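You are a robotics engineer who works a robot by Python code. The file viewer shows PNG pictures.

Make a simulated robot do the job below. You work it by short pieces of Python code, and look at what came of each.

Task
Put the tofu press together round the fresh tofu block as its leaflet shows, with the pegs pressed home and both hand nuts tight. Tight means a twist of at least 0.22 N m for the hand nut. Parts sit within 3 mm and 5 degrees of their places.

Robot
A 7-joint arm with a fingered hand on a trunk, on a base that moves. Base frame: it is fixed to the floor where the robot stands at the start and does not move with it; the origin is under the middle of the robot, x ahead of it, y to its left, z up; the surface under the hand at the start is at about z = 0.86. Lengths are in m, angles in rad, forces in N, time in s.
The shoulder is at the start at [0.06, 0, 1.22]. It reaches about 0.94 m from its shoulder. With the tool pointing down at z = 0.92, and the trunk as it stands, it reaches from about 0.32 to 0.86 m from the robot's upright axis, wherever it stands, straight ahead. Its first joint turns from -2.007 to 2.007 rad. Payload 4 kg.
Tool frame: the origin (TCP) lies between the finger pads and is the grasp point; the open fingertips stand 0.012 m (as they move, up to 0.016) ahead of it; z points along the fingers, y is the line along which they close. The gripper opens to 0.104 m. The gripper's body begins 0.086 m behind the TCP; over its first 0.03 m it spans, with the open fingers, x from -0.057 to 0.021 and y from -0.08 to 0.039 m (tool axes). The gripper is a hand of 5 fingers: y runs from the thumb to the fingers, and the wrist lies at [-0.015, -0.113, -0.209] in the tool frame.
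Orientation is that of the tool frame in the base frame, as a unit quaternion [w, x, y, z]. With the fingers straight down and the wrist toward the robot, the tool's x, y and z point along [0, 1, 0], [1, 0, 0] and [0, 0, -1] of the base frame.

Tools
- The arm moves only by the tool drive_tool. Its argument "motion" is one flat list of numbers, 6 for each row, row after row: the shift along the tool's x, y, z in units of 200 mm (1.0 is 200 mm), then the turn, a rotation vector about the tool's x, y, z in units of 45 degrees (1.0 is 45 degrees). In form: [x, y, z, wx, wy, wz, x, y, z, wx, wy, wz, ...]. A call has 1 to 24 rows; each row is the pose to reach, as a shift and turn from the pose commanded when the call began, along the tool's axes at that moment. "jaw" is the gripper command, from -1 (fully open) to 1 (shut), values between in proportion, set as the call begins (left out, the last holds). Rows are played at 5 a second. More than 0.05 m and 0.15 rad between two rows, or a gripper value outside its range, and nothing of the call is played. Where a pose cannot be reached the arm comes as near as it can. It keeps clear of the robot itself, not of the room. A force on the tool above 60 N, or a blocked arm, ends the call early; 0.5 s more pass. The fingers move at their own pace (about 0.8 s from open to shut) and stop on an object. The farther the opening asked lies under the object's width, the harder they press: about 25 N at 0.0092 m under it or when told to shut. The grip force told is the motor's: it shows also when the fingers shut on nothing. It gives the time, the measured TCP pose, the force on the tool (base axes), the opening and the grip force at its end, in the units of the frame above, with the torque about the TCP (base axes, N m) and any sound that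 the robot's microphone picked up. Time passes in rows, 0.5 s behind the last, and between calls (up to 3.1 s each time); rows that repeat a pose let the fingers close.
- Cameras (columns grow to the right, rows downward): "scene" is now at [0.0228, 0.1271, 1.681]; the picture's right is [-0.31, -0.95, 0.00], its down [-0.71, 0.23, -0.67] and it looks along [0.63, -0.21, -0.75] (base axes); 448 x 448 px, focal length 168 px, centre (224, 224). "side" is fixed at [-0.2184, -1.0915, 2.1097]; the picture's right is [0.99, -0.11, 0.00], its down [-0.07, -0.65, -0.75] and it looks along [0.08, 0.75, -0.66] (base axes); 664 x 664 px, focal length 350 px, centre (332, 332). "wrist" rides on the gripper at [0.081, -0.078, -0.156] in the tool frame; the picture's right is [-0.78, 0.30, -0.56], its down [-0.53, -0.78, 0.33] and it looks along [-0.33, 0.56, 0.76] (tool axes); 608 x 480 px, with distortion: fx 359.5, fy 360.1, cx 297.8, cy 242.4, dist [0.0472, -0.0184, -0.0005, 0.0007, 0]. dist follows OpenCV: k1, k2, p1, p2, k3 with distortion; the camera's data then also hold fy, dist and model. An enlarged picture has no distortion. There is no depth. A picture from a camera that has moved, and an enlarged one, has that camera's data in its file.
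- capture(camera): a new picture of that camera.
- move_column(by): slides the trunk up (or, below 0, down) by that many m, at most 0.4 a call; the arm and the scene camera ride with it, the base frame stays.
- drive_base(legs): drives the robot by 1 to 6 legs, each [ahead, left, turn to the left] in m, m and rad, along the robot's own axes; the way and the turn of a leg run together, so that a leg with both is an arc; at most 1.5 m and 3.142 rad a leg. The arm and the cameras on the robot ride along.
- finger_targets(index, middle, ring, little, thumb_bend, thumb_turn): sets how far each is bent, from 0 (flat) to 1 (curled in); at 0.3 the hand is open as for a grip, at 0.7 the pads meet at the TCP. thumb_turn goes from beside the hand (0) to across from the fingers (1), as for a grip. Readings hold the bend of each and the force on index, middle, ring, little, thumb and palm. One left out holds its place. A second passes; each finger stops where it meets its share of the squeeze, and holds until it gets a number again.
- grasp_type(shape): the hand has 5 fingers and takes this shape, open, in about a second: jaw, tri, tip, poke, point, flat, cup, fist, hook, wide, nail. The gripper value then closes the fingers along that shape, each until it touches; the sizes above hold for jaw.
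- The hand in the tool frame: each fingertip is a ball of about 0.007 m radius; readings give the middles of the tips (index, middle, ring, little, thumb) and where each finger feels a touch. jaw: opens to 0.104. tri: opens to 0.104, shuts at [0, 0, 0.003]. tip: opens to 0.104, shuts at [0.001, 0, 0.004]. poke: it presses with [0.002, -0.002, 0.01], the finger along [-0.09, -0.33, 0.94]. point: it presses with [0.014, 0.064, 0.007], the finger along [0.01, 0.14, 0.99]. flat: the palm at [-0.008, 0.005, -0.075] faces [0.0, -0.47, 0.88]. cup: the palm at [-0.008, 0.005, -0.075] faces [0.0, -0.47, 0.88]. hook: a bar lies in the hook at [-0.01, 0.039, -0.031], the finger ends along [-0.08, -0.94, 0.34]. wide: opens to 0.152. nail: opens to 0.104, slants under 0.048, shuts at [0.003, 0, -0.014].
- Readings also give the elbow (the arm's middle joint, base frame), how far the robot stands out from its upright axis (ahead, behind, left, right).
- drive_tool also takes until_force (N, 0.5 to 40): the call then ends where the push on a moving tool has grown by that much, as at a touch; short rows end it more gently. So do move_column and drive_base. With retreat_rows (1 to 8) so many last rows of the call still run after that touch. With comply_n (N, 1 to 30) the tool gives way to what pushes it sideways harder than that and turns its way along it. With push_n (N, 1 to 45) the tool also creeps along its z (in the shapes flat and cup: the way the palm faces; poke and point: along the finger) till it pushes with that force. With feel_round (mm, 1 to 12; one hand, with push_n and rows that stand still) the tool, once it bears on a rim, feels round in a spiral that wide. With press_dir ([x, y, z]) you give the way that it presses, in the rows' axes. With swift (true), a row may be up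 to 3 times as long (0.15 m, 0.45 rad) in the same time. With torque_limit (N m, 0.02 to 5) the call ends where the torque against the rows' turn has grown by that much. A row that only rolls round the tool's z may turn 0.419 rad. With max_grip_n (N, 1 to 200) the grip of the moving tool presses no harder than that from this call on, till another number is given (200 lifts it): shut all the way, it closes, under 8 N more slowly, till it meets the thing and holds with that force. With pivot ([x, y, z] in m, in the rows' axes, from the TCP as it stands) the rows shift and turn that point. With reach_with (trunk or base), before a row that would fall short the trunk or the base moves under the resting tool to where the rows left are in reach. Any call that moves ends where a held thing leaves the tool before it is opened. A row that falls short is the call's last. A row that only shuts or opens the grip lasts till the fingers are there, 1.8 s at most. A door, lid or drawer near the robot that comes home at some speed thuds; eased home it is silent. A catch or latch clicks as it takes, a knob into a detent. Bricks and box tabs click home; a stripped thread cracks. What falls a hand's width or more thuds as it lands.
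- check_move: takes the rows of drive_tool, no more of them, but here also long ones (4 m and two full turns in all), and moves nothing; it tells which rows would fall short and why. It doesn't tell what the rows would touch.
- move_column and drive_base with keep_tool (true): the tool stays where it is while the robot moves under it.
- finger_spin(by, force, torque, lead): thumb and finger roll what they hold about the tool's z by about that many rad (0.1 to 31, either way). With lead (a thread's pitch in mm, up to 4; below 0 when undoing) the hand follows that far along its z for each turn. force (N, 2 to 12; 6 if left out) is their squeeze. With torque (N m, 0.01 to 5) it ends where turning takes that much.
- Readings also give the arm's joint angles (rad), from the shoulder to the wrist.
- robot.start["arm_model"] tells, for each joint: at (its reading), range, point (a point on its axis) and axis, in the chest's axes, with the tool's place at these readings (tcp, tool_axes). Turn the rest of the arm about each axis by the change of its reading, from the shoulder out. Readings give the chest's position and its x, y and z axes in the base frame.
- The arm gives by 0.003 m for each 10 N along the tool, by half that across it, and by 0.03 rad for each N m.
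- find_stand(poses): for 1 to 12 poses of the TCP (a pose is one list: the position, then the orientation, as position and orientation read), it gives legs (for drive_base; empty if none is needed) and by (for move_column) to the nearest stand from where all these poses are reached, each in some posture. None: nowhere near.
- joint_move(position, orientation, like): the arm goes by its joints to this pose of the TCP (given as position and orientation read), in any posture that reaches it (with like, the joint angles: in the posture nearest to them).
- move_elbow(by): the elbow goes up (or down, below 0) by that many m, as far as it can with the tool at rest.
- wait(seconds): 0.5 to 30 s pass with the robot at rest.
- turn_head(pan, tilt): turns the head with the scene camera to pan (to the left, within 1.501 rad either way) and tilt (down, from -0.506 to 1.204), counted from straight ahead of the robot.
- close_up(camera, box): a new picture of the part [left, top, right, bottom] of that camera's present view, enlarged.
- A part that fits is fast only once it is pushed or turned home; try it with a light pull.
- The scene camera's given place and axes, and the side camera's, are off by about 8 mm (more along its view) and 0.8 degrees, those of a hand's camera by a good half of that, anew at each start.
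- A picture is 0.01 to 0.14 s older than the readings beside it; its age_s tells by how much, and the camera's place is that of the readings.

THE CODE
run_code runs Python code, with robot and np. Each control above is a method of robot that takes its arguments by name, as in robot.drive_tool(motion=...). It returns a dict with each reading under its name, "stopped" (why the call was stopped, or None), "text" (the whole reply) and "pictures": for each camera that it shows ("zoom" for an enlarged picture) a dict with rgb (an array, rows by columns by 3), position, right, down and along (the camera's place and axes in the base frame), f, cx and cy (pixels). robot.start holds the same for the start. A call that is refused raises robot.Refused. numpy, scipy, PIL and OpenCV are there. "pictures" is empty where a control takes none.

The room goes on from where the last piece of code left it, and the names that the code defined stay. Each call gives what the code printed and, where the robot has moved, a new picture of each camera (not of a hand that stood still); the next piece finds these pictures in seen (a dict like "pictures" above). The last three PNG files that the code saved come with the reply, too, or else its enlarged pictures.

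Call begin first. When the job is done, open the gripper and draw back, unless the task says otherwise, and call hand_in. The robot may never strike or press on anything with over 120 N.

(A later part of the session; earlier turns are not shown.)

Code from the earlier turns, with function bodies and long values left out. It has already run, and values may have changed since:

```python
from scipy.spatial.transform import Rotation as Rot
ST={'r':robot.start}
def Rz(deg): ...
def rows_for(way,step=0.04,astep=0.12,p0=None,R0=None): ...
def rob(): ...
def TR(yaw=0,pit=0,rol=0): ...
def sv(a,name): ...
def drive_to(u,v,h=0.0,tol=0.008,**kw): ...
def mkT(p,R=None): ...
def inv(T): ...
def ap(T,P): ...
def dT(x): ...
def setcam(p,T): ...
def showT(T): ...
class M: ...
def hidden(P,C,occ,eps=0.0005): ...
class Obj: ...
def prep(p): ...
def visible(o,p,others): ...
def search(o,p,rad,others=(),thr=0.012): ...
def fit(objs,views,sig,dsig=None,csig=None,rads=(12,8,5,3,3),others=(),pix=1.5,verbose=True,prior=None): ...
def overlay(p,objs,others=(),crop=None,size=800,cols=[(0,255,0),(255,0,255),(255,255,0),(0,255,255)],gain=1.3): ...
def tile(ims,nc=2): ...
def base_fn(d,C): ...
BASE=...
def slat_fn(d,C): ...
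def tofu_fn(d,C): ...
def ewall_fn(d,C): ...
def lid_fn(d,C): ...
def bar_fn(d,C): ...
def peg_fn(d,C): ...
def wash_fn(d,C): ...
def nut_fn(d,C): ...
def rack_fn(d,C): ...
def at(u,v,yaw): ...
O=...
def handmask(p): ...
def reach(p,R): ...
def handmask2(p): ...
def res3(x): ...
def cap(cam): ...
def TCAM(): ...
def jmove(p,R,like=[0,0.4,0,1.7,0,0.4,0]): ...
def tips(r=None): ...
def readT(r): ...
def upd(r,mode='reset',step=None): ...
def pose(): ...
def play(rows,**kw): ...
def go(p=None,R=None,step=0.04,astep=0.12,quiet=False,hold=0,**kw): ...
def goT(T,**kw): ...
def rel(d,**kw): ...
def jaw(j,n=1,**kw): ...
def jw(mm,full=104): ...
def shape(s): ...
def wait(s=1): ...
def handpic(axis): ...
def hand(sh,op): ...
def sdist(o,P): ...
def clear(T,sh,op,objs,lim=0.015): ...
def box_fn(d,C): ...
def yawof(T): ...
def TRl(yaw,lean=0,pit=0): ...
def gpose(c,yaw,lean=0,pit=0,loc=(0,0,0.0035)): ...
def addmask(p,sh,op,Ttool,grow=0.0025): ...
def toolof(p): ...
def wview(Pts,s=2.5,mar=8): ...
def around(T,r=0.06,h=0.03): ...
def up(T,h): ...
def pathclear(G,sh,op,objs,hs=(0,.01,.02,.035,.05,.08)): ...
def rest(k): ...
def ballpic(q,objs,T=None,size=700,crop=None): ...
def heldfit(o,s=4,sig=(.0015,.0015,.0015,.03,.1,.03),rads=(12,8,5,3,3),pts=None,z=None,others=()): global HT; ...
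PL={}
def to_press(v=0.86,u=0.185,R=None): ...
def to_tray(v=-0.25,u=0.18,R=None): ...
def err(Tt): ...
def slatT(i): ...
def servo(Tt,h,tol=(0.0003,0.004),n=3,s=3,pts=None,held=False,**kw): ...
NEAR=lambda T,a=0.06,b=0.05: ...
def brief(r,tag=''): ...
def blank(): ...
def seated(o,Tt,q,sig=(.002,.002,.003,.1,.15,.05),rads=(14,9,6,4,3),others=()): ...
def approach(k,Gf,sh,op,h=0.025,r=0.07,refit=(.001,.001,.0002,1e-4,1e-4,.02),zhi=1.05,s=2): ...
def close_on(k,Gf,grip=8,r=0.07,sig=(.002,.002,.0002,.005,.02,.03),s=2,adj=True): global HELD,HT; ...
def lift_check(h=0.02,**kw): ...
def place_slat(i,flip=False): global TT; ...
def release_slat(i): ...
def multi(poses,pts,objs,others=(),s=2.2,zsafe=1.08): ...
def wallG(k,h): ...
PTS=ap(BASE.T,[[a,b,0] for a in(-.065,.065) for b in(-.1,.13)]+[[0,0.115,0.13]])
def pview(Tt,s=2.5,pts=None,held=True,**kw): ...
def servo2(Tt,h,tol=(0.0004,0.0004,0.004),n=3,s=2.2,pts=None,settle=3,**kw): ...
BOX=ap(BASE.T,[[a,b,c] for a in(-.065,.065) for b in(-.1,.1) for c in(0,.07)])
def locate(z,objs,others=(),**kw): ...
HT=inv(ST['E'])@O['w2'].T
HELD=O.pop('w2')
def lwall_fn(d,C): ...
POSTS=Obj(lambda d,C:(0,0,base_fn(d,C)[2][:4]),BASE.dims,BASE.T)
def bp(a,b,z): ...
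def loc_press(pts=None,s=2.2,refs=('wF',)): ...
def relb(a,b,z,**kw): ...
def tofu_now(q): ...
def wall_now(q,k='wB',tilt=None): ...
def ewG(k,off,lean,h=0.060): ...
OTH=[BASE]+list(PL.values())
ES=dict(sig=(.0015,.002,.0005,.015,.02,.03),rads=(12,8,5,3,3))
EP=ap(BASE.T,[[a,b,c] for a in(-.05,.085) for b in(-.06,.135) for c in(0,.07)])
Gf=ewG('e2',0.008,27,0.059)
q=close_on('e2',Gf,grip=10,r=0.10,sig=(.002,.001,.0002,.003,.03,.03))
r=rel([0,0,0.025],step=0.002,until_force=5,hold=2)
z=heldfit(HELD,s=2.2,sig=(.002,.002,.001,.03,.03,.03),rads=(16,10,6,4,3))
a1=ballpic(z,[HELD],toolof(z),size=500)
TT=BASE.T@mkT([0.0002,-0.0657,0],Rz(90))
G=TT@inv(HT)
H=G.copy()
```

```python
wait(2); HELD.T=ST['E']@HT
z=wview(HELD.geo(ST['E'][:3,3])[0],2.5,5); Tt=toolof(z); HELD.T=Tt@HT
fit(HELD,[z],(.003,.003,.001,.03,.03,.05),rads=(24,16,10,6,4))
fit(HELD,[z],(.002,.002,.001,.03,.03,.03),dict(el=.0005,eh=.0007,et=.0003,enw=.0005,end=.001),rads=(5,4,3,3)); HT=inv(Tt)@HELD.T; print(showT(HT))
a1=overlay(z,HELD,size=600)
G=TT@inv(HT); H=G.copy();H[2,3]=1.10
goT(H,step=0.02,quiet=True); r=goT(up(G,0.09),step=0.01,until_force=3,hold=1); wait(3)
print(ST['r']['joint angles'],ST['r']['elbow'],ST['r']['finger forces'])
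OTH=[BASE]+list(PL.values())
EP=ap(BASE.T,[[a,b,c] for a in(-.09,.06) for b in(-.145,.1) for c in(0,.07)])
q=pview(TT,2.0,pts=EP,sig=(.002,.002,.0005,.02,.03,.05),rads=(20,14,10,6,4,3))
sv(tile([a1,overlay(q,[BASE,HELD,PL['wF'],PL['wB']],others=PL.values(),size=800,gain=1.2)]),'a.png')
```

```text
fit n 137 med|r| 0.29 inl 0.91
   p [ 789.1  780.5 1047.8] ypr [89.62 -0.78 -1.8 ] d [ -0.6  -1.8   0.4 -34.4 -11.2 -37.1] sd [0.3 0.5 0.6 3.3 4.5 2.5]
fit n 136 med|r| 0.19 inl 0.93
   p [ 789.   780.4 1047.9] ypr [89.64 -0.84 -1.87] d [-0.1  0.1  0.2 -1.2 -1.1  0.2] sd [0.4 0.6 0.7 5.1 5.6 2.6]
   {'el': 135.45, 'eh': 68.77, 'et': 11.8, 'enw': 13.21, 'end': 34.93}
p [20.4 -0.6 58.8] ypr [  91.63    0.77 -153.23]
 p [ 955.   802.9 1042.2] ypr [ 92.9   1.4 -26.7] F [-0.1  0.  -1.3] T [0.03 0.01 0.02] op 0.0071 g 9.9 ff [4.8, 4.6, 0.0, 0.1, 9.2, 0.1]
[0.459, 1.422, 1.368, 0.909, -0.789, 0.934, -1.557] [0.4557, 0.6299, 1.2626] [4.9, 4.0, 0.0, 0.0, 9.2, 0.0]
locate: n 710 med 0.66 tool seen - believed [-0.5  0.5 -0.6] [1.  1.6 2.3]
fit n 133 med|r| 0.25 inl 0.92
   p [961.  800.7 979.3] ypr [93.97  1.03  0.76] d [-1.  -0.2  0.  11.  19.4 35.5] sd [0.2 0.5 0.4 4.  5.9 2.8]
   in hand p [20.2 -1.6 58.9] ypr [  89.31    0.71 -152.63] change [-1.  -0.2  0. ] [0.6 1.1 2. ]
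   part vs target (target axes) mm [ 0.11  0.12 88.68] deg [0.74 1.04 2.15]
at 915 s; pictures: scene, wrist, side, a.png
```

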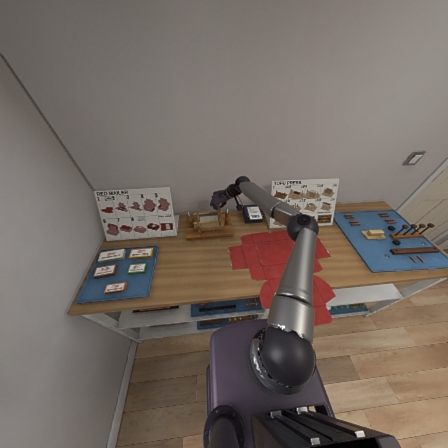

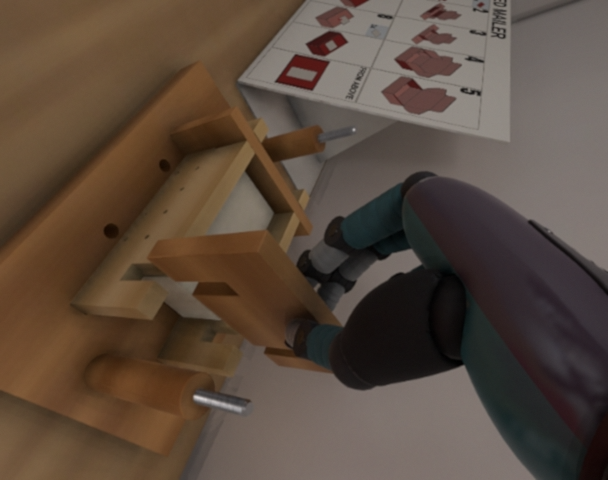

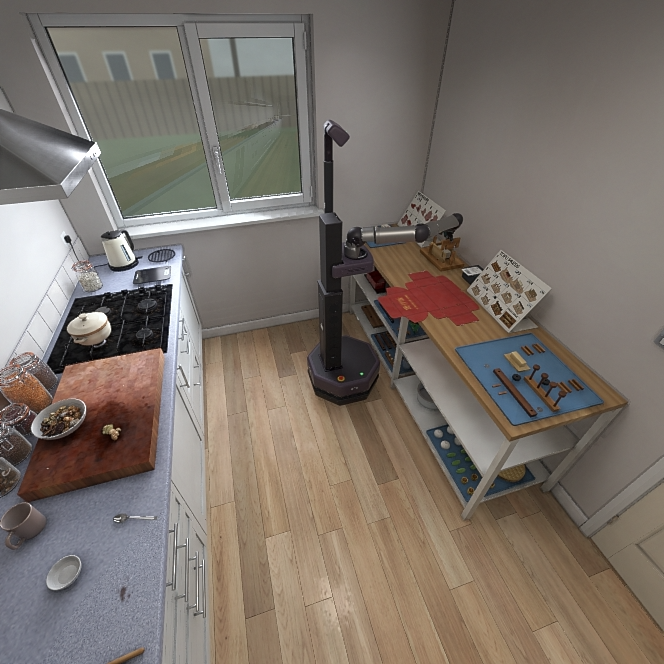

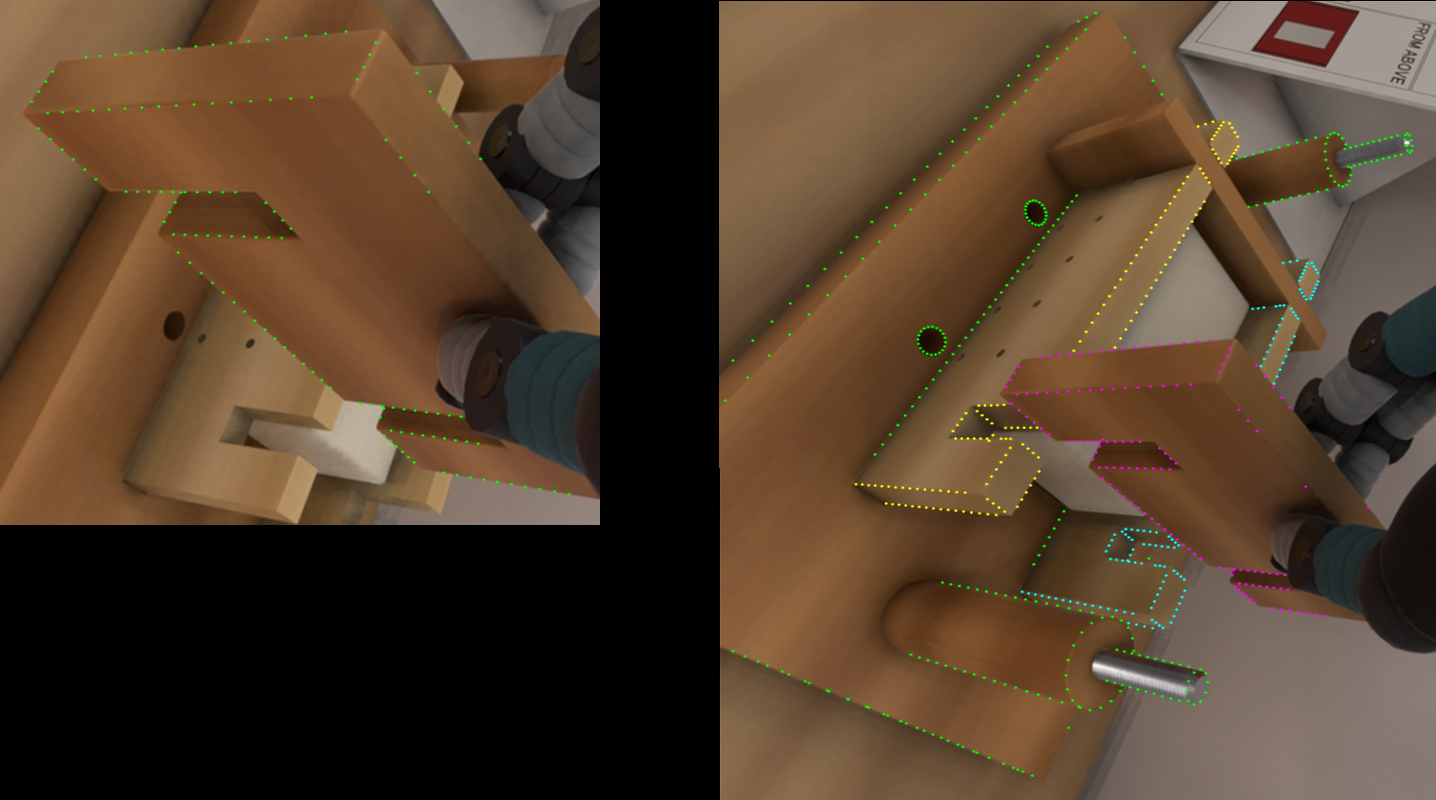

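```python
goT(up(TT,0.078)@inv(HT),step=0.003,astep=0.01,quiet=True,until_force=3); wait(2); q=pview(TT,2.0,pts=EP,**ES)
q=servo2(TT,0.073,pts=EP,s=2.0,settle=1.5,n=2,tol=(0.0005,0.0006,0.01),**ES)
goT(up(TT,0.072)@inv(HT),step=0.001,astep=0.005,quiet=True)
r=goT(up(TT,0.058)@inv(HT),step=0.0008,until_force=2); wait(1)
q=pview(TT,2.0,pts=EP,**ES); print(ST['r']['finger forces'])
sv(overlay(q,[BASE,HELD,PL['wF'],PL['wB']],others=PL.values(),size=700,gain=1.2),'a.png')
```

```text
locate: n 688 med 0.66 tool seen - believed [-0.4  0.8  0.2] [-1.8 -0.9  1.6]
fit n 136 med|r| 0.38 inl 0.90
   p [959.3 800.  968.8] ypr [91.35  1.31  1.15] d [ -1.3   1.5  -0.1  21.2  20.3 -10. ] sd [0.2 0.5 0.4 4.  6.1 2.7]
   in hand p [21.5 -2.9 58.3] ypr [  89.27   -0.59 -151.41] change [-1.3  1.5 -0.1] [ 1.2  1.2 -0.6]
   part vs target (target axes) mm [-0.45  1.82 78.18] deg [ 1.16  1.3  -0.47]
locate: n 656 med 0.56 tool seen - believed [ 0.4  0.1 -0.1] [-1.3  0.3 -1.5]
fit n 138 med|r| 0.32 inl 0.91
   p [961.  801.2 963.4] ypr [90.3  -1.   -0.07] d [  0.7   0.6  -0.   -1.8 -18.8 -24.3] sd [0.2 0.5 0.4 3.8 5.3 2.6]
   in hand p [22.1 -2.1 58. ] ypr [  91.01   -0.31 -151.53] change [ 0.7  0.6 -0. ] [-0.1 -1.1 -1.4]
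   part vs target (target axes) mm [ 0.68  0.12 72.78] deg [-0.09 -0.99 -1.51]
locate: n 651 med 0.58 tool seen - believed [-0.8  0.6 -0.4] [ 2.3  1.8 -1. ]
fit n 136 med|r| 0.29 inl 0.90
   p [960.1 801.8 963.1] ypr [92.57 -0.57  0.16] d [ 0.4 -0.1 -0.   0.8 -7.3 14.7] sd [0.2 0.4 0.4 3.8 5.5 2.6]
   in hand p [22.  -1.7 58.1] ypr [  90.47    0.46 -151.48] change [ 0.4 -0.1 -0. ] [ 0.  -0.4  0.8]
   part vs target (target axes) mm [ 1.29  0.96 72.49] deg [ 0.17 -0.57  0.76]
 p [ 953.6  801.3 1011.7] ypr [ 92.1   0.7 -28.4] F [0.2 0.3 0. ] T [0. 0. 0.] op 0.0078 g 10.3 ff [4.9, 4.9, 0.0, 0.0, 9.7, 0.1]
locate: n 611 med 0.61 tool seen - believed [ 0.8 -0.4  0.6] [0.6 0.4 2.1]
fit n 119 med|r| 0.44 inl 0.94
   p [962.4 801.2 949.5] ypr [92.84 -0.63  0.13] d [  1.   -0.5   0.1   1.8 -10.3  15.6] sd [0.3 0.5 0.4 4.6 5.6 2.9]
   in hand p [21.5 -0.7 58.2] ypr [  89.97    1.41 -151.39] change [ 1.  -0.5  0.1] [ 0.1 -0.6  0.9]
   part vs target (target axes) mm [ 0.63 -1.28 58.87] deg [ 0.13 -0.63  1.03]
[4.8, 4.9, 0.1, 0.0, 9.7, 0.0]
at 930 s; pictures: scene, wrist, side, a.png
```

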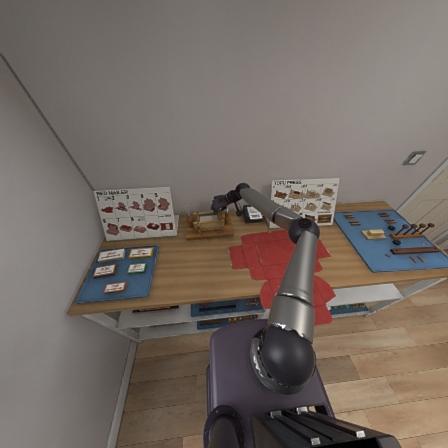

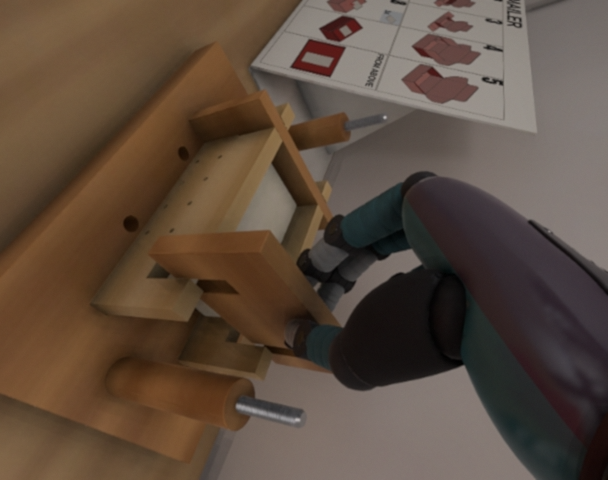

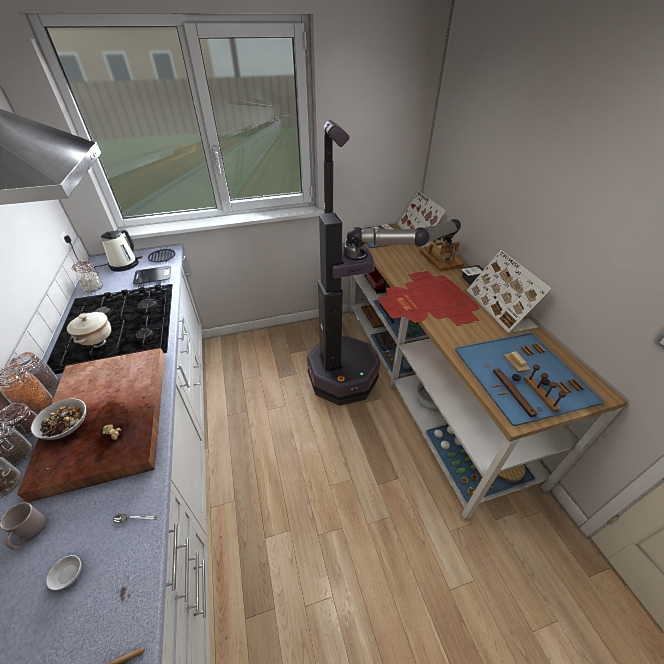

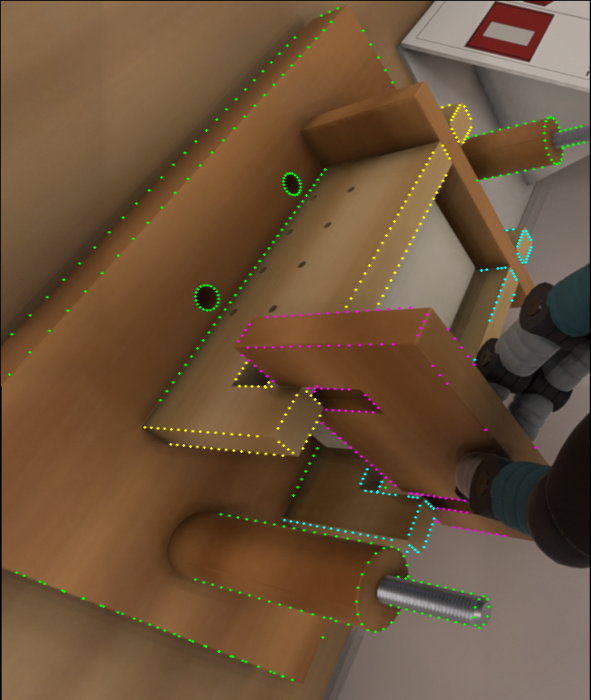

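```python
goT(up(TT,0.057)@inv(HT),step=0.0007,astep=0.005,quiet=True)
r=goT(up(TT,0.039)@inv(HT),step=0.001,until_force=2.2); wait(1)
q=pview(TT,2.0,pts=EP,**ES)
if not r['stopped']:
    goT(up(TT,0.038)@inv(HT),step=0.0005,astep=0.003,quiet=True)
    r=goT(up(TT,0.022)@inv(HT),step=0.0008,until_force=2.5); wait(1)
    q=pview(TT,2.0,pts=EP,**ES); print(ST['r']['finger forces'])
sv(overlay(q,[BASE,HELD,PL['wF'],PL['wB']],others=PL.values(),size=700,gain=1.2),'a.png')
```

```text
p [952.7 802.  991.5] ypr [ 91.3   1.2 -28.7] F [-0.1  0.  -1.3] T [-0.01  0.05 -0.02] op 0.0076 g 9.9 ff [5.1, 4.4, 0.0, 0.1, 9.2, 0.1]
locate: n 555 med 0.59 tool seen - believed [-0.5  0.2  0. ] [1.5 0.1 1.8]
fit n 95 med|r| 0.26 inl 0.92
   p [959.7 800.9 929.7] ypr [91.71 -0.27  0.15] d [ 0.1  0.9 -0.   2.8 -3.  -4.1] sd [0.3 0.5 0.4 4.5 5.6 3.5]
   in hand p [22.3 -0.7 57.8] ypr [  90.25    1.45 -151.22] change [ 0.1  0.9 -0. ] [ 0.2 -0.2 -0.2]
   part vs target (target axes) mm [ 0.43  1.42 39.05] deg [ 0.15 -0.27 -0.09]
 p [956.2 801.3 974.5] ypr [ 91.2   1.6 -28.9] F [-0.4  0.3 -1.4] T [-0.01  0.03  0.  ] op 0.0077 g 9.7 ff [4.9, 4.6, 0.0, 0.1, 9.5, 0.0]
locate: n 524 med 0.56 tool seen - believed [ 0.1 -0.1 -0.4] [-1.4 -2.6 -1.2]
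fit n 75 med|r| 0.33 inl 0.95
   p [961.2 800.1 912.2] ypr [92.07  0.3   0.15] d [-0.1  0.4 -0.   5.7  3.1  6.1] sd [0.3 0.6 0.5 5.3 6.3 4. ]
   in hand p [22.6 -0.8 57.7] ypr [  89.86    1.47 -150.91] change [-0.1  0.4 -0. ] [0.3 0.2 0.3]
   part vs target (target axes) mm [-0.41 -0.14 21.64] deg [0.15 0.3  0.26]
[5.0, 4.6, 0.1, 0.1, 9.5, 0.1]
at 944 s; pictures: scene, wrist, side, a.png
```

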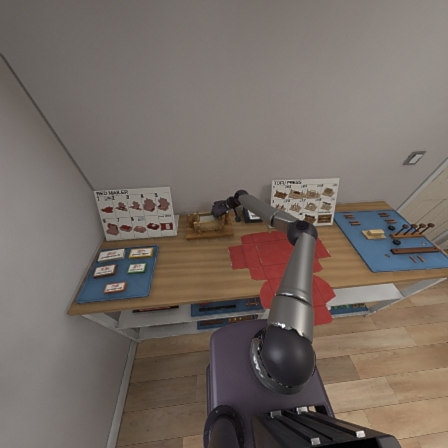

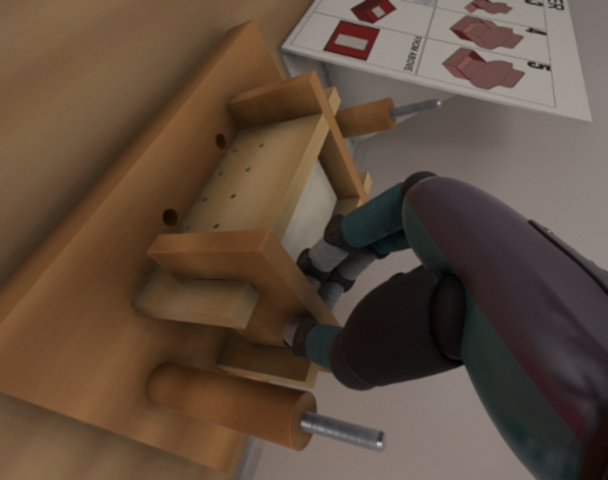

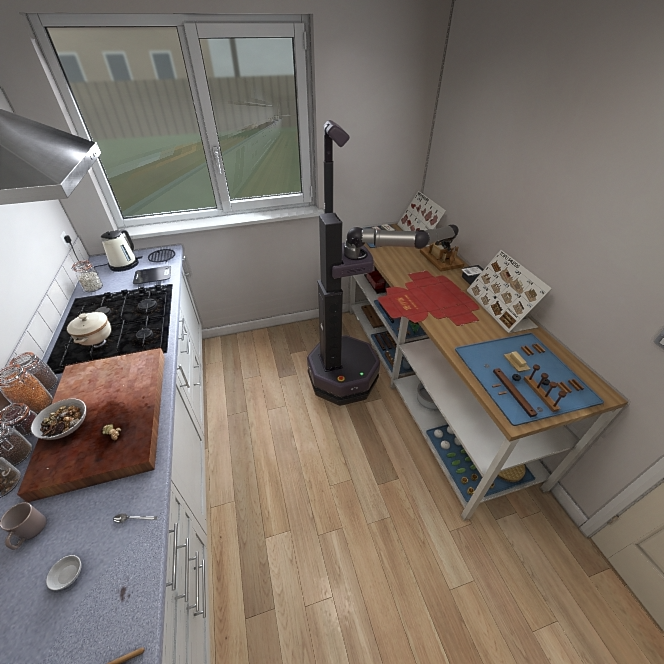

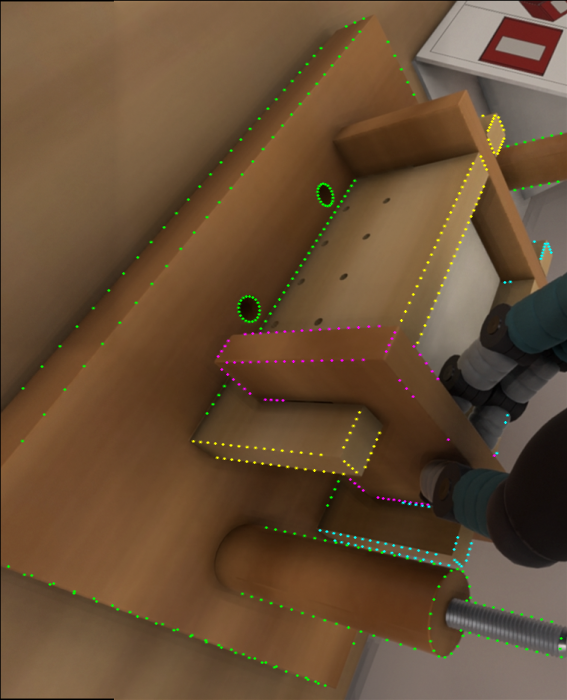

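```python
print(clear(up(TT,0.012)@inv(HT),'tri',20,{'B':POSTS,**PL}))
r=goT(up(TT,0.012)@inv(HT),step=0.0008,until_force=2.5); wait(0.5)
r=jaw(jw(20)); brief(r)
r=rel([0,0,0.04],step=0.003,until_force=2.5); rel([0,0,0.09],step=0.015,quiet=True)
HELD.T=TT.copy(); PL['eR']=HELD; PL['eL'].dims.update(HELD.dims)
go([0.75,0.78,1.12],quiet=True); go([0.72,0.76,1.12],TR(0,0),quiet=True); jmove([0.71,0.72,1.13],TR(0,0)); drive_to(0.19,0.86)
VS=multi([([0.88,0.75,1.09],TR(0,0)),([0.90,0.92,1.08],TR(-50,0)),([0.93,0.78,1.09],TR(35,5))],BOX,[BASE],list(PL.values()),s=2.2)
WL=[PL[k] for k in('wB','wF','eL','eR')]
fit(WL,VS,(.001,.001,.002,.01,.02,.01),rads=(10,6,4,3),others=[BASE,PL['tofu']],verbose=False)
fit(PL['tofu'],VS,(.002,.002,.001,.003,.003,.02),rads=(10,6,4,3),others=[BASE]+WL)
for k in('wB','wF','eL','eR','tofu'): print(k,showT(inv(BASE.T)@PL[k].T))
sv(tile([overlay(q,WL+[PL['tofu']],others=[BASE],size=600,gain=1.2) for q in VS[1:]]),'a.png')
```

```text
{'B': (np.float64(9.3), [1, -27, -16]), 'tofu': (np.float64(3.5), [8, 17, 4]), 'wF': (np.float64(6.6), [9, 30, -13])}
 p [952.9 802.  964.5] ypr [ 90.6   1.7 -29.1] F [ 0.2  0.1 -1. ] T [-0.02  0.03  0.03] op 0.0082 g 10.3 ff [4.6, 5.1, 0.0, 0.1, 9.9, 0.0]
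 p [952.6 802.2 964.5] ypr [ 90.6   1.7 -29.1] F [ 0.1  0.1 -0. ] T [-0.02 -0.03  0.  ] op 0.0206 g 0.0 ff [0.0, 0.0, 0.1, 0.0, 0.0, 0.0]
 p [ 952.7  802.8 1005. ] ypr [ 90.6   1.7 -29.1] F [-0.2  0.7  0.3] T [-0.01  0.   -0.02] op 0.0203 g 0.1 ff [0.0, 0.0, 0.0, 0.1, 0.0, 0.1]
 p [ 710.2  719.8 1131.1] ypr [-0.2  0.1 -0.1] F [-0.1 -0.3 -0.1] T [-0.04  0.01  0.  ] op 0.0203 g 0.0 ff [0.1, 0.0, 0.0, 0.0, 0.1, 0.0]
   J [0.007, 0.216, 0.028, 2.037, -0.084, 0.244, 0.094]
robot (array([0.1899, 0.8585, 1.2188]), np.float64(0.008643600080167957))
locate: n 173 med 0.44 tool seen - believed [ 0.4 -0.2  0.3] [-0.  -0.3 -0. ]
locate: n 165 med 0.32 tool seen - believed [-1.3 -0.6 -0.5] [-1.2  1.3 -0. ]
locate: n 197 med 0.44 tool seen - believed [ 0.5  1.1 -0.2] [ 0.1 -0.1  0.2]
fit n 231 med|r| 0.19 inl 1.00
   p [958.2 865.3 901. ] ypr [ 1.74  0.07 -0.01] d [-0.1 -0.1 -1.3 -0.4  0.4 -0.6] sd [0.2 0.2 0.3 2.9 2.8 3.8]
wB p [39.8  0.  -5.7] ypr [ 0.01 -0.02  0.09]
wF p [-39.3   0.4  -5.9] ypr [ 0.15 -0.05  0.27]
eL p [-0.4 65.7  1.5] ypr [-89.75  -0.02  -0.03]
eR p [ -0.2 -66.1   1.1] ypr [89.87  0.33 -0.16]
tofu p [-0.6 -0.9 10.3] ypr [-0.07  0.07 -0.01]
at 973 s; pictures: scene, wrist, side, a.png
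```

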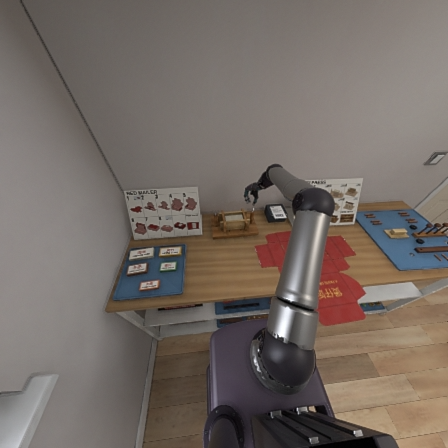

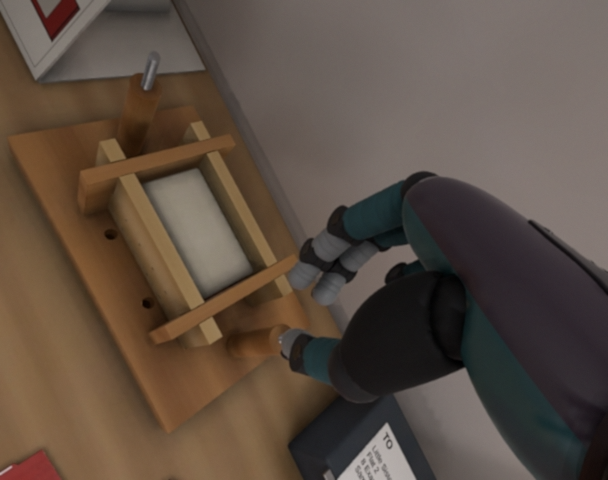

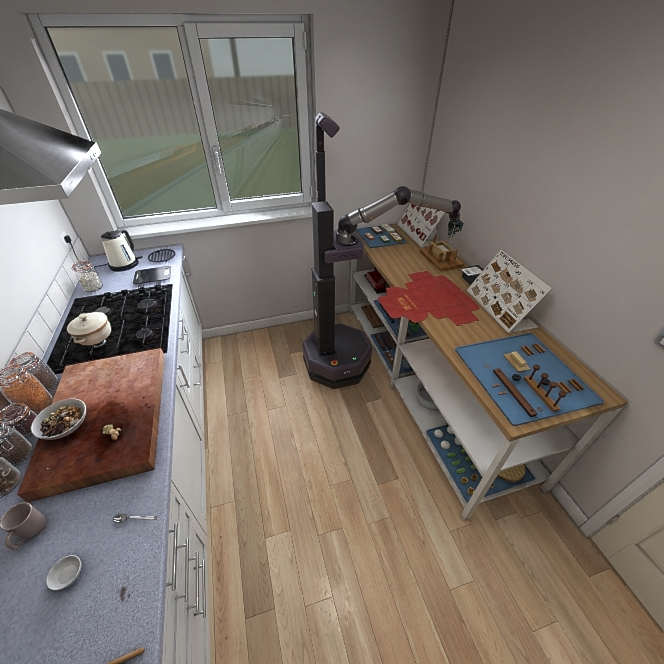

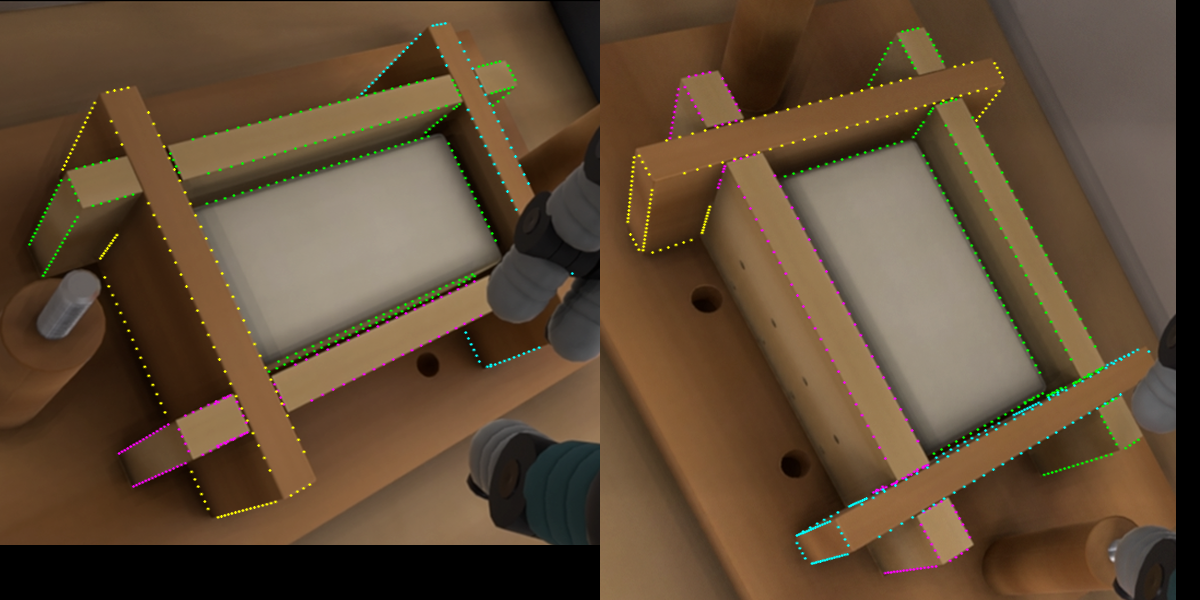

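```python
to_tray(-0.33,0.16)
def pegG(k): return lambda: gpose(ap(O[k].T,[0,0,O[k].dims['gh']-0.0058]),0,0,loc=(-0.0003,-0.001,0.0035))
PS=(.001,.001,.0003,.01,.01,1e-4)
Gf=pegG('p1')
q=approach('p1',Gf,'tri',42,h=0.03,r=0.09,refit=PS)
q=close_on('p1',Gf,grip=12,r=0.09,sig=(.0005,.0005,.0003,.03,.03,1e-4))
r=rel([0,0,0.035],step=0.002,until_force=5,hold=2); wait(2)
def peg_fn(d,C):
    m=M(); m.cyl(np.zeros(2),d['gr'],0,d['gh']-d['gt'],C,30,0,24); m.cyl(np.zeros(2),d['gR'],d['gh']-d['gt'],d['gh'],C,4,36,36); return m.out()
HELD.fn=peg_fn
z=heldfit(HELD,s=4,sig=(.003,.003,.001,.04,.04,1e-4),rads=(24,16,10,6,4,3)); print(ST['r']['touch'])
sv(ballpic(z,[HELD],toolof(z),size=800),'a.png')
```

```text
robot (array([ 0.1583, -0.3412,  1.2178]), np.float64(0.4626828590342029))
robot (array([ 0.1603, -0.3311,  1.2184]), np.float64(-0.02056320698413394))
clear {}
 p [ 767.4 -267.3  995.7] ypr [ 0.1 -0.1  0.1] F [ 0.2 -1.  -0.2] T [-0.01  0.    0.  ] op 0.0416 g 0.2 ff [0.0, 0.0, 0.1, 0.0, 0.0, 0.0]
locate: n 596 med 0.24 tool seen - believed [ 0.2 -0.1  0.3] [ 0.1 -0.   2.2]
fit n 89 med|r| 0.43 inl 0.89
   p [ 765.7 -267.5  865.9] ypr [ 0.    0.1  -0.04] d [ 0.   0.2 -0.   0.5 -1.7  0. ] sd [0.5 0.6 0.3 6.1 6.  0.1]
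J [-0.201, 0.707, -0.12, 1.799, 0.126, -0.005, 0.01] elbow [0.4831, -0.2061, 1.4864]
 p [ 766.3 -268.1  964.6] ypr [ 0.1 -0.1  0.1] F [-1.1  0.9  0.1] T [-0.02 -0.03  0.03] op 0.0416 g 0.0 ff [0.0, 0.0, 0.0, 0.0, 0.0, 0.0]
locate: n 540 med 0.26 tool seen - believed [-0.9 -0.4 -0.2] [ 0.6 -0.3  2.4]
 p [ 766.5 -266.9  965.4] ypr [-0.3  0.1 -0.2] F [0.1 0.  0.1] T [ 0.03 -0.02  0.  ] op 0.0221 g 8.3 ff [4.3, 3.7, 0.0, 0.0, 7.7, 0.1]
   touch [[0.0058, 0.0126, 0.0044], [-0.0059, 0.014, 0.0041], None, None, [-0.001, -0.0128, 0.003]]
locate: n 451 med 0.19 tool seen - believed [ 0.2  0.1 -0.5] [ 0.2 -0.2 -0.1]
fit n 59 med|r| 0.46 inl 0.88
   p [ 765.5 -267.7  865.9] ypr [0.   0.3  0.38] d [-0.1 -0.2  0.   7.4  3.5 -0. ] sd [0.4 0.4 0.3 5.7 7.9 0.1]
in hand p [-0.6 -1.5 99.1] ypr [  89.96   -0.31 -179.61]
 p [ 766.7 -266.7 1001.7] ypr [-0.3  0.1 -0.2] F [-0.1 -0.3 -0.3] T [-0.02  0.02  0.  ] op 0.0212 g 11.4 ff [6.0, 5.2, 0.0, 0.0, 10.5, 0.1]
fit n 79 med|r| 0.68 inl 0.82
   p [ 767.1 -269.9  901.2] ypr [-0.05 -0.52 -0.88] d [  1.5  -2.1   0.2 -21.2 -14.7  -0. ] sd [0.4 0.4 0.8 3.4 4.8 0.1]
   in hand p [-2.8 -0.  98.9] ypr [ 89.95   0.53 179.18] change [ 1.5 -2.1  0.2] [-1.2 -0.8 -0. ]
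[[0.0052, 0.0126, 0.0044], [-0.0057, 0.0145, 0.0036], None, None, [-0.0009, -0.0136, 0.003]]
at 997 s; pictures: scene, wrist, side, a.png
```

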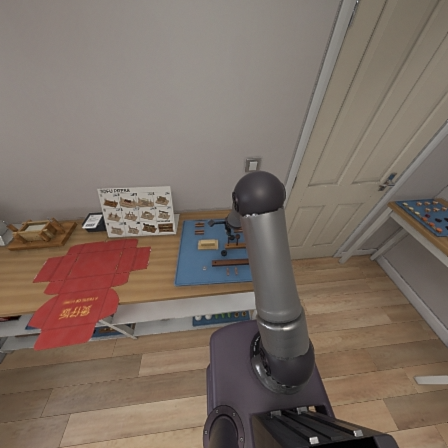

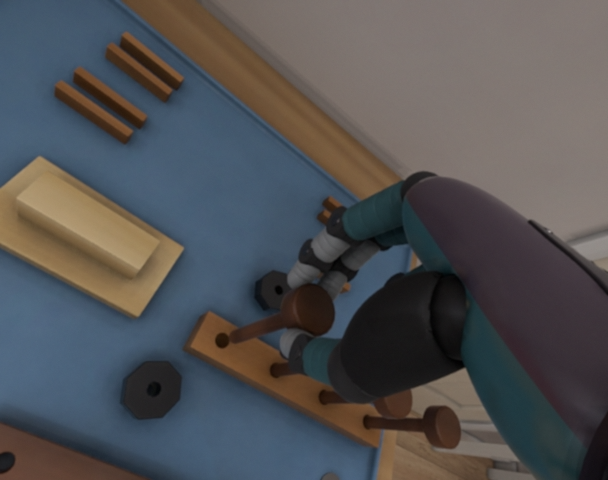

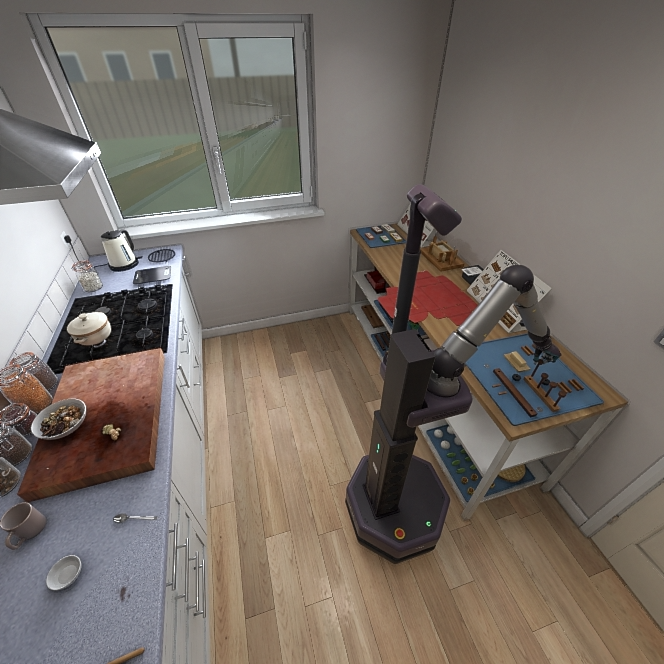

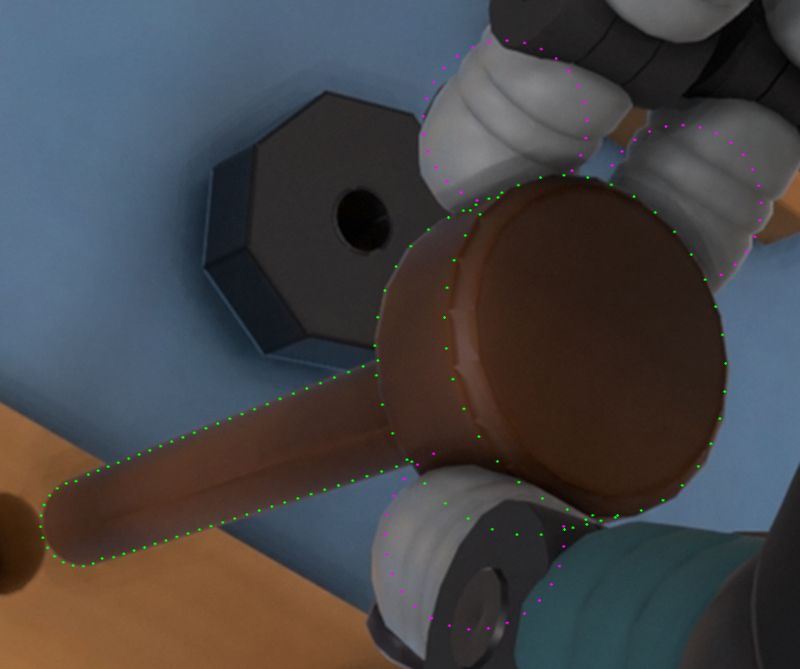

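```python
rel([0,0,0.1],quiet=True)
def to_press(v=0.86,u=0.185,R=None,z=1.10):
    p,R0_=pose(); go([p[0],p[1],max(z,p[2])],quiet=True); c,h=rob(); go([c[0]+0.52,c[1],z],R,quiet=True)
    drive_to(0.155,v,tol=0.02); drive_to(u,v,tol=0.005)
to_press()
def pegT(sa,sb): return BASE.T@mkT([sa*BASE.dims['ha'],sb*BASE.dims['hb'],0])
def pegtool(Tt,h):
    """tool pose that stands the peg upright with its tip h over the hole, keeping the heading"""
    R=ST['E'][:3,:3]; ax=R@HT[:3,2]; rv=np.cross(ax,[0,0,1]); R=Rot.from_rotvec(rv).as_matrix()@R
    return mkT(Tt[:3,3]+[0,0,h]-R@HT[:3,3],R)
def pegview(Tt,s=2.5,held=True,pts=None):
    HELD.T=ST['E']@HT
    z=wview(np.vstack([PGP if pts is None else pts,HELD.geo(ST['E'][:3,3])[0]]),s,3)
    q,dd=locate(z,[BASE]+[o for k,o in PL.items() if k[0] in 'we'],others=[HELD]+list(PL.values()))
    if held: heldfit(HELD,z=q,others=[BASE]+list(PL.values()),sig=(.002,.002,.0003,.02,.02,1e-4),rads=(12,8,5,3,3))
    HELD.T=ST['E']@HT; e=ap(inv(Tt),HELD.T[:3,3])*1000; print('   TIP vs hole',e.round(2),'tilt',np.degrees((Tt[:3,:3].T@HELD.T[:3,2])[:2]).round(2)); return q,e
TT=pegT(-1,1); PGP=ap(BASE.T,[[a,b,c] for a in(-.09,.05) for b in(-.04,.13) for c in(0,.07)])
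go(bp(-90,36,210),TR(0,0),quiet=True); goT(pegtool(TT,0.09),quiet=True)
r=goT(pegtool(TT,0.02),step=0.01,until_force=3,hold=1); wait(1.5)
q,e=pegview(TT)
for k in range(2):
    goT(pegtool(TT,0.003),step=0.003,until_force=2.5,quiet=True); wait(1.5); q,e=pegview(TT)
    if np.hypot(*e[:2])<0.4: break
sv(overlay(q,[BASE,HELD],others=PL.values(),size=700,crop=np.vstack([around(TT,0.025,0.1)])),'a.png')
```

```text
robot (array([0.1523, 0.857 , 1.2193]), np.float64(0.14239800055080565))
robot (array([0.1846, 0.8609, 1.2195]), np.float64(0.003001225143695052))
 p [ 903.4  900.9 1010. ] ypr [-0.3  0.3  0.9] F [-0.6  1.3 -0.7] T [-0.01  0.    0.  ] op 0.0217 g 12.1 ff [6.5, 5.8, 0.0, 0.0, 10.5, 0.0]
locate: n 503 med 0.36 tool seen - believed [0.1 0.  0.2] [ 1.9 -0.5 -0.3]
fit n 78 med|r| 0.31 inl 0.92
   p [903.8 900.2 910.9] ypr [-0.23 -0.58  0.38] d [ 0.4 -0.2 -0.   3.7 -7.6 -0. ] sd [0.4 0.4 0.3 4.6 6.4 0.1]
   in hand p [-3.   0.4 98.9] ypr [ 89.95   0.97 179.38] change [ 0.4 -0.2 -0. ] [ 0.2 -0.4 -0. ]
   TIP vs hole [ 1.07 -0.24 20.33] tilt [-0.6  -0.36]
locate: n 474 med 0.40 tool seen - believed [-0.3  0.2 -0.3] [0.  0.  0.6]
fit n 78 med|r| 0.37 inl 0.86
   p [901.7 900.5 893.3] ypr [-0.21  0.56 -0.29] d [-0.9 -0.1 -0.  -5.   9.9  0. ] sd [0.3 0.3 0.3 4.1 5.9 0.1]
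   in hand p [-3.  -0.5 99. ] ypr [ 89.95   0.4  179.1 ] change [-0.9 -0.1 -0. ] [-0.3  0.6  0. ]
   TIP vs hole [-1.01  0.14  2.68] tilt [0.57 0.27]
locate: n 476 med 0.40 tool seen - believed [0.1 0.4 0.7] [1.1 0.5 0.2]
fit n 79 med|r| 0.28 inl 0.91
   p [902.5 900.8 894.4] ypr [-0.2   0.34 -0.06] d [-0.3 -0.1 -0.  -2.1  5.5 -0. ] sd [0.3 0.3 0.3 4.1 5.4 0.1]
   in hand p [-3.2 -0.8 99. ] ypr [ 89.96   0.09 178.98] change [-0.3 -0.1 -0. ] [-0.1  0.3 -0. ]
   TIP vs hole [-0.21  0.34  3.75] tilt [0.35 0.04]
at 1021 s; pictures: scene, wrist, side, a.png
```

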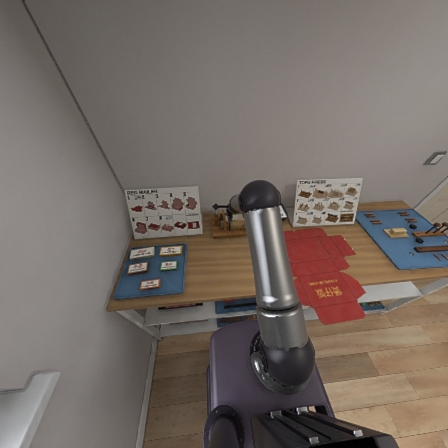

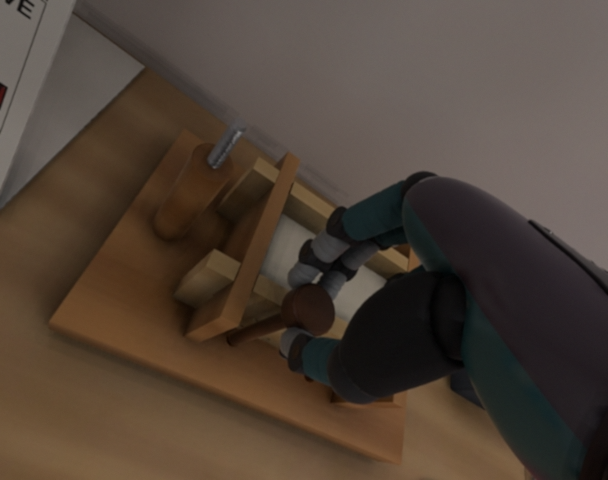

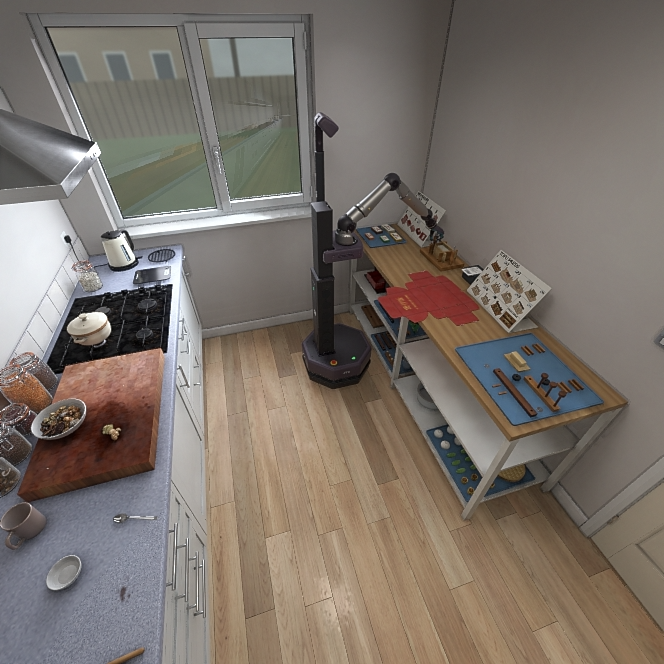

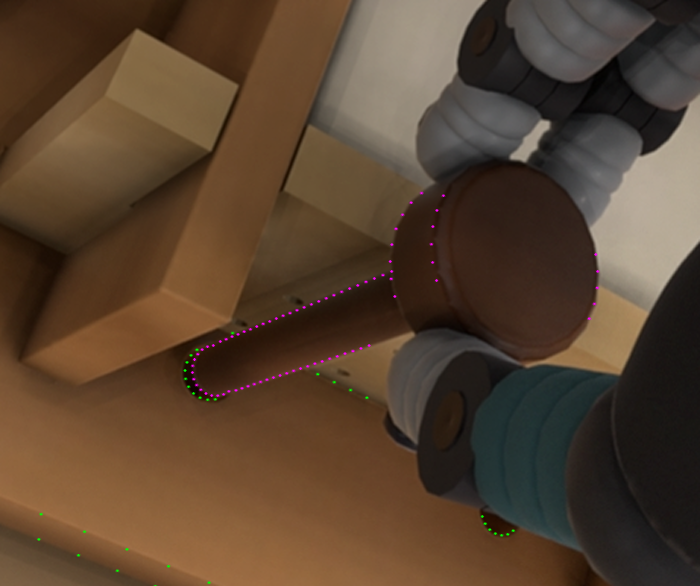

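```python
SPI=[(0,0)]+[(0.7*np.cos(t),0.7*np.sin(t)) for t in np.arange(6)*np.pi/3]+[(1.4*np.cos(t),1.4*np.sin(t)) for t in np.arange(11)*2*np.pi/11]+[(2.1*np.cos(t),2.1*np.sin(t)) for t in np.arange(16)*2*np.pi/16]
def tipz(Tt): return (ST['E']@HT)[2,3]-Tt[2,3]
def peck(Tt,depth=0.007,n=18,F=2.0,start=0,off0=(0,0)):
    for k,(a,b) in list(enumerate(SPI))[start:n]:
        Tk=Tt@mkT([(a+off0[0])/1000,(b+off0[1])/1000,0])
        G0=pegtool(Tk,0.002); goT(G0,step=0.002,quiet=True,hold=1)
        rows=rows_for([(G0[:3,3]-[0,0,0.002+depth],G0[:3,:3])],0.0007); r_=play(rows,until_force=F)
        zt=tipz(Tt); print('  peck',k,(round(a,1),round(b,1)),'z %.1f'%(zt*1000),'stop' if r_['stopped'] else 'free')
        if not r_['stopped'] or zt<-0.0035: return True
        rel([0,0,0.003],step=0.003,quiet=True)
    return False
ok=peck(TT,n=7)
if ok:
    r=rel([0,0,-0.0155-tipz(TT)],step=0.0007,until_force=3.0); wait(0.5)
q,e=pegview(TT); print(ST['r']['touch'])
sv(overlay(q,[BASE,HELD],others=PL.values(),size=600,crop=np.vstack([around(TT,0.025,0.1)])),'a.png')
```

```text
peck 0 (0, 0) z -3.5 stop
  peck 1 (np.float64(0.7), np.float64(0.0)) z -6.7 free
 p [903.7 902.3 981. ] ypr [-0.2  0.   0.9] F [0.3 0.6 0.7] T [-0.04 -0.01 -0.02] op 0.021 g 11.7 ff [6.7, 6.4, 0.0, 0.0, 10.9, 0.2]
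    >> stopped in row 8: the force on the tool changed by as much as was asked
locate: n 453 med 0.41 tool seen - believed [-0.4 -0.3  0.1] [0.8 0.4 0. ]
fit n 60 med|r| 0.57 inl 0.92
   p [902.6 900.3 881.6] ypr [-0.19  0.37 -0.22] d [-0.6 -0.5 -0.  -1.7  8.3  0. ] sd [ 1.   1.   0.3 10.2 10.5  0.1]
   in hand p [-3.7 -1.4 99. ] ypr [ 89.97  -0.38 178.88] change [-0.6 -0.5 -0. ] [-0.1  0.5  0. ]
   TIP vs hole [-0.16 -0.18 -9.05] tilt [0.38 0.21]
[[0.0061, 0.0116, 0.0036], [-0.0067, 0.0142, 0.0035], None, None, [-0.0009, -0.0127, 0.0029]]
at 1032 s; pictures: scene, wrist, side, a.png
```

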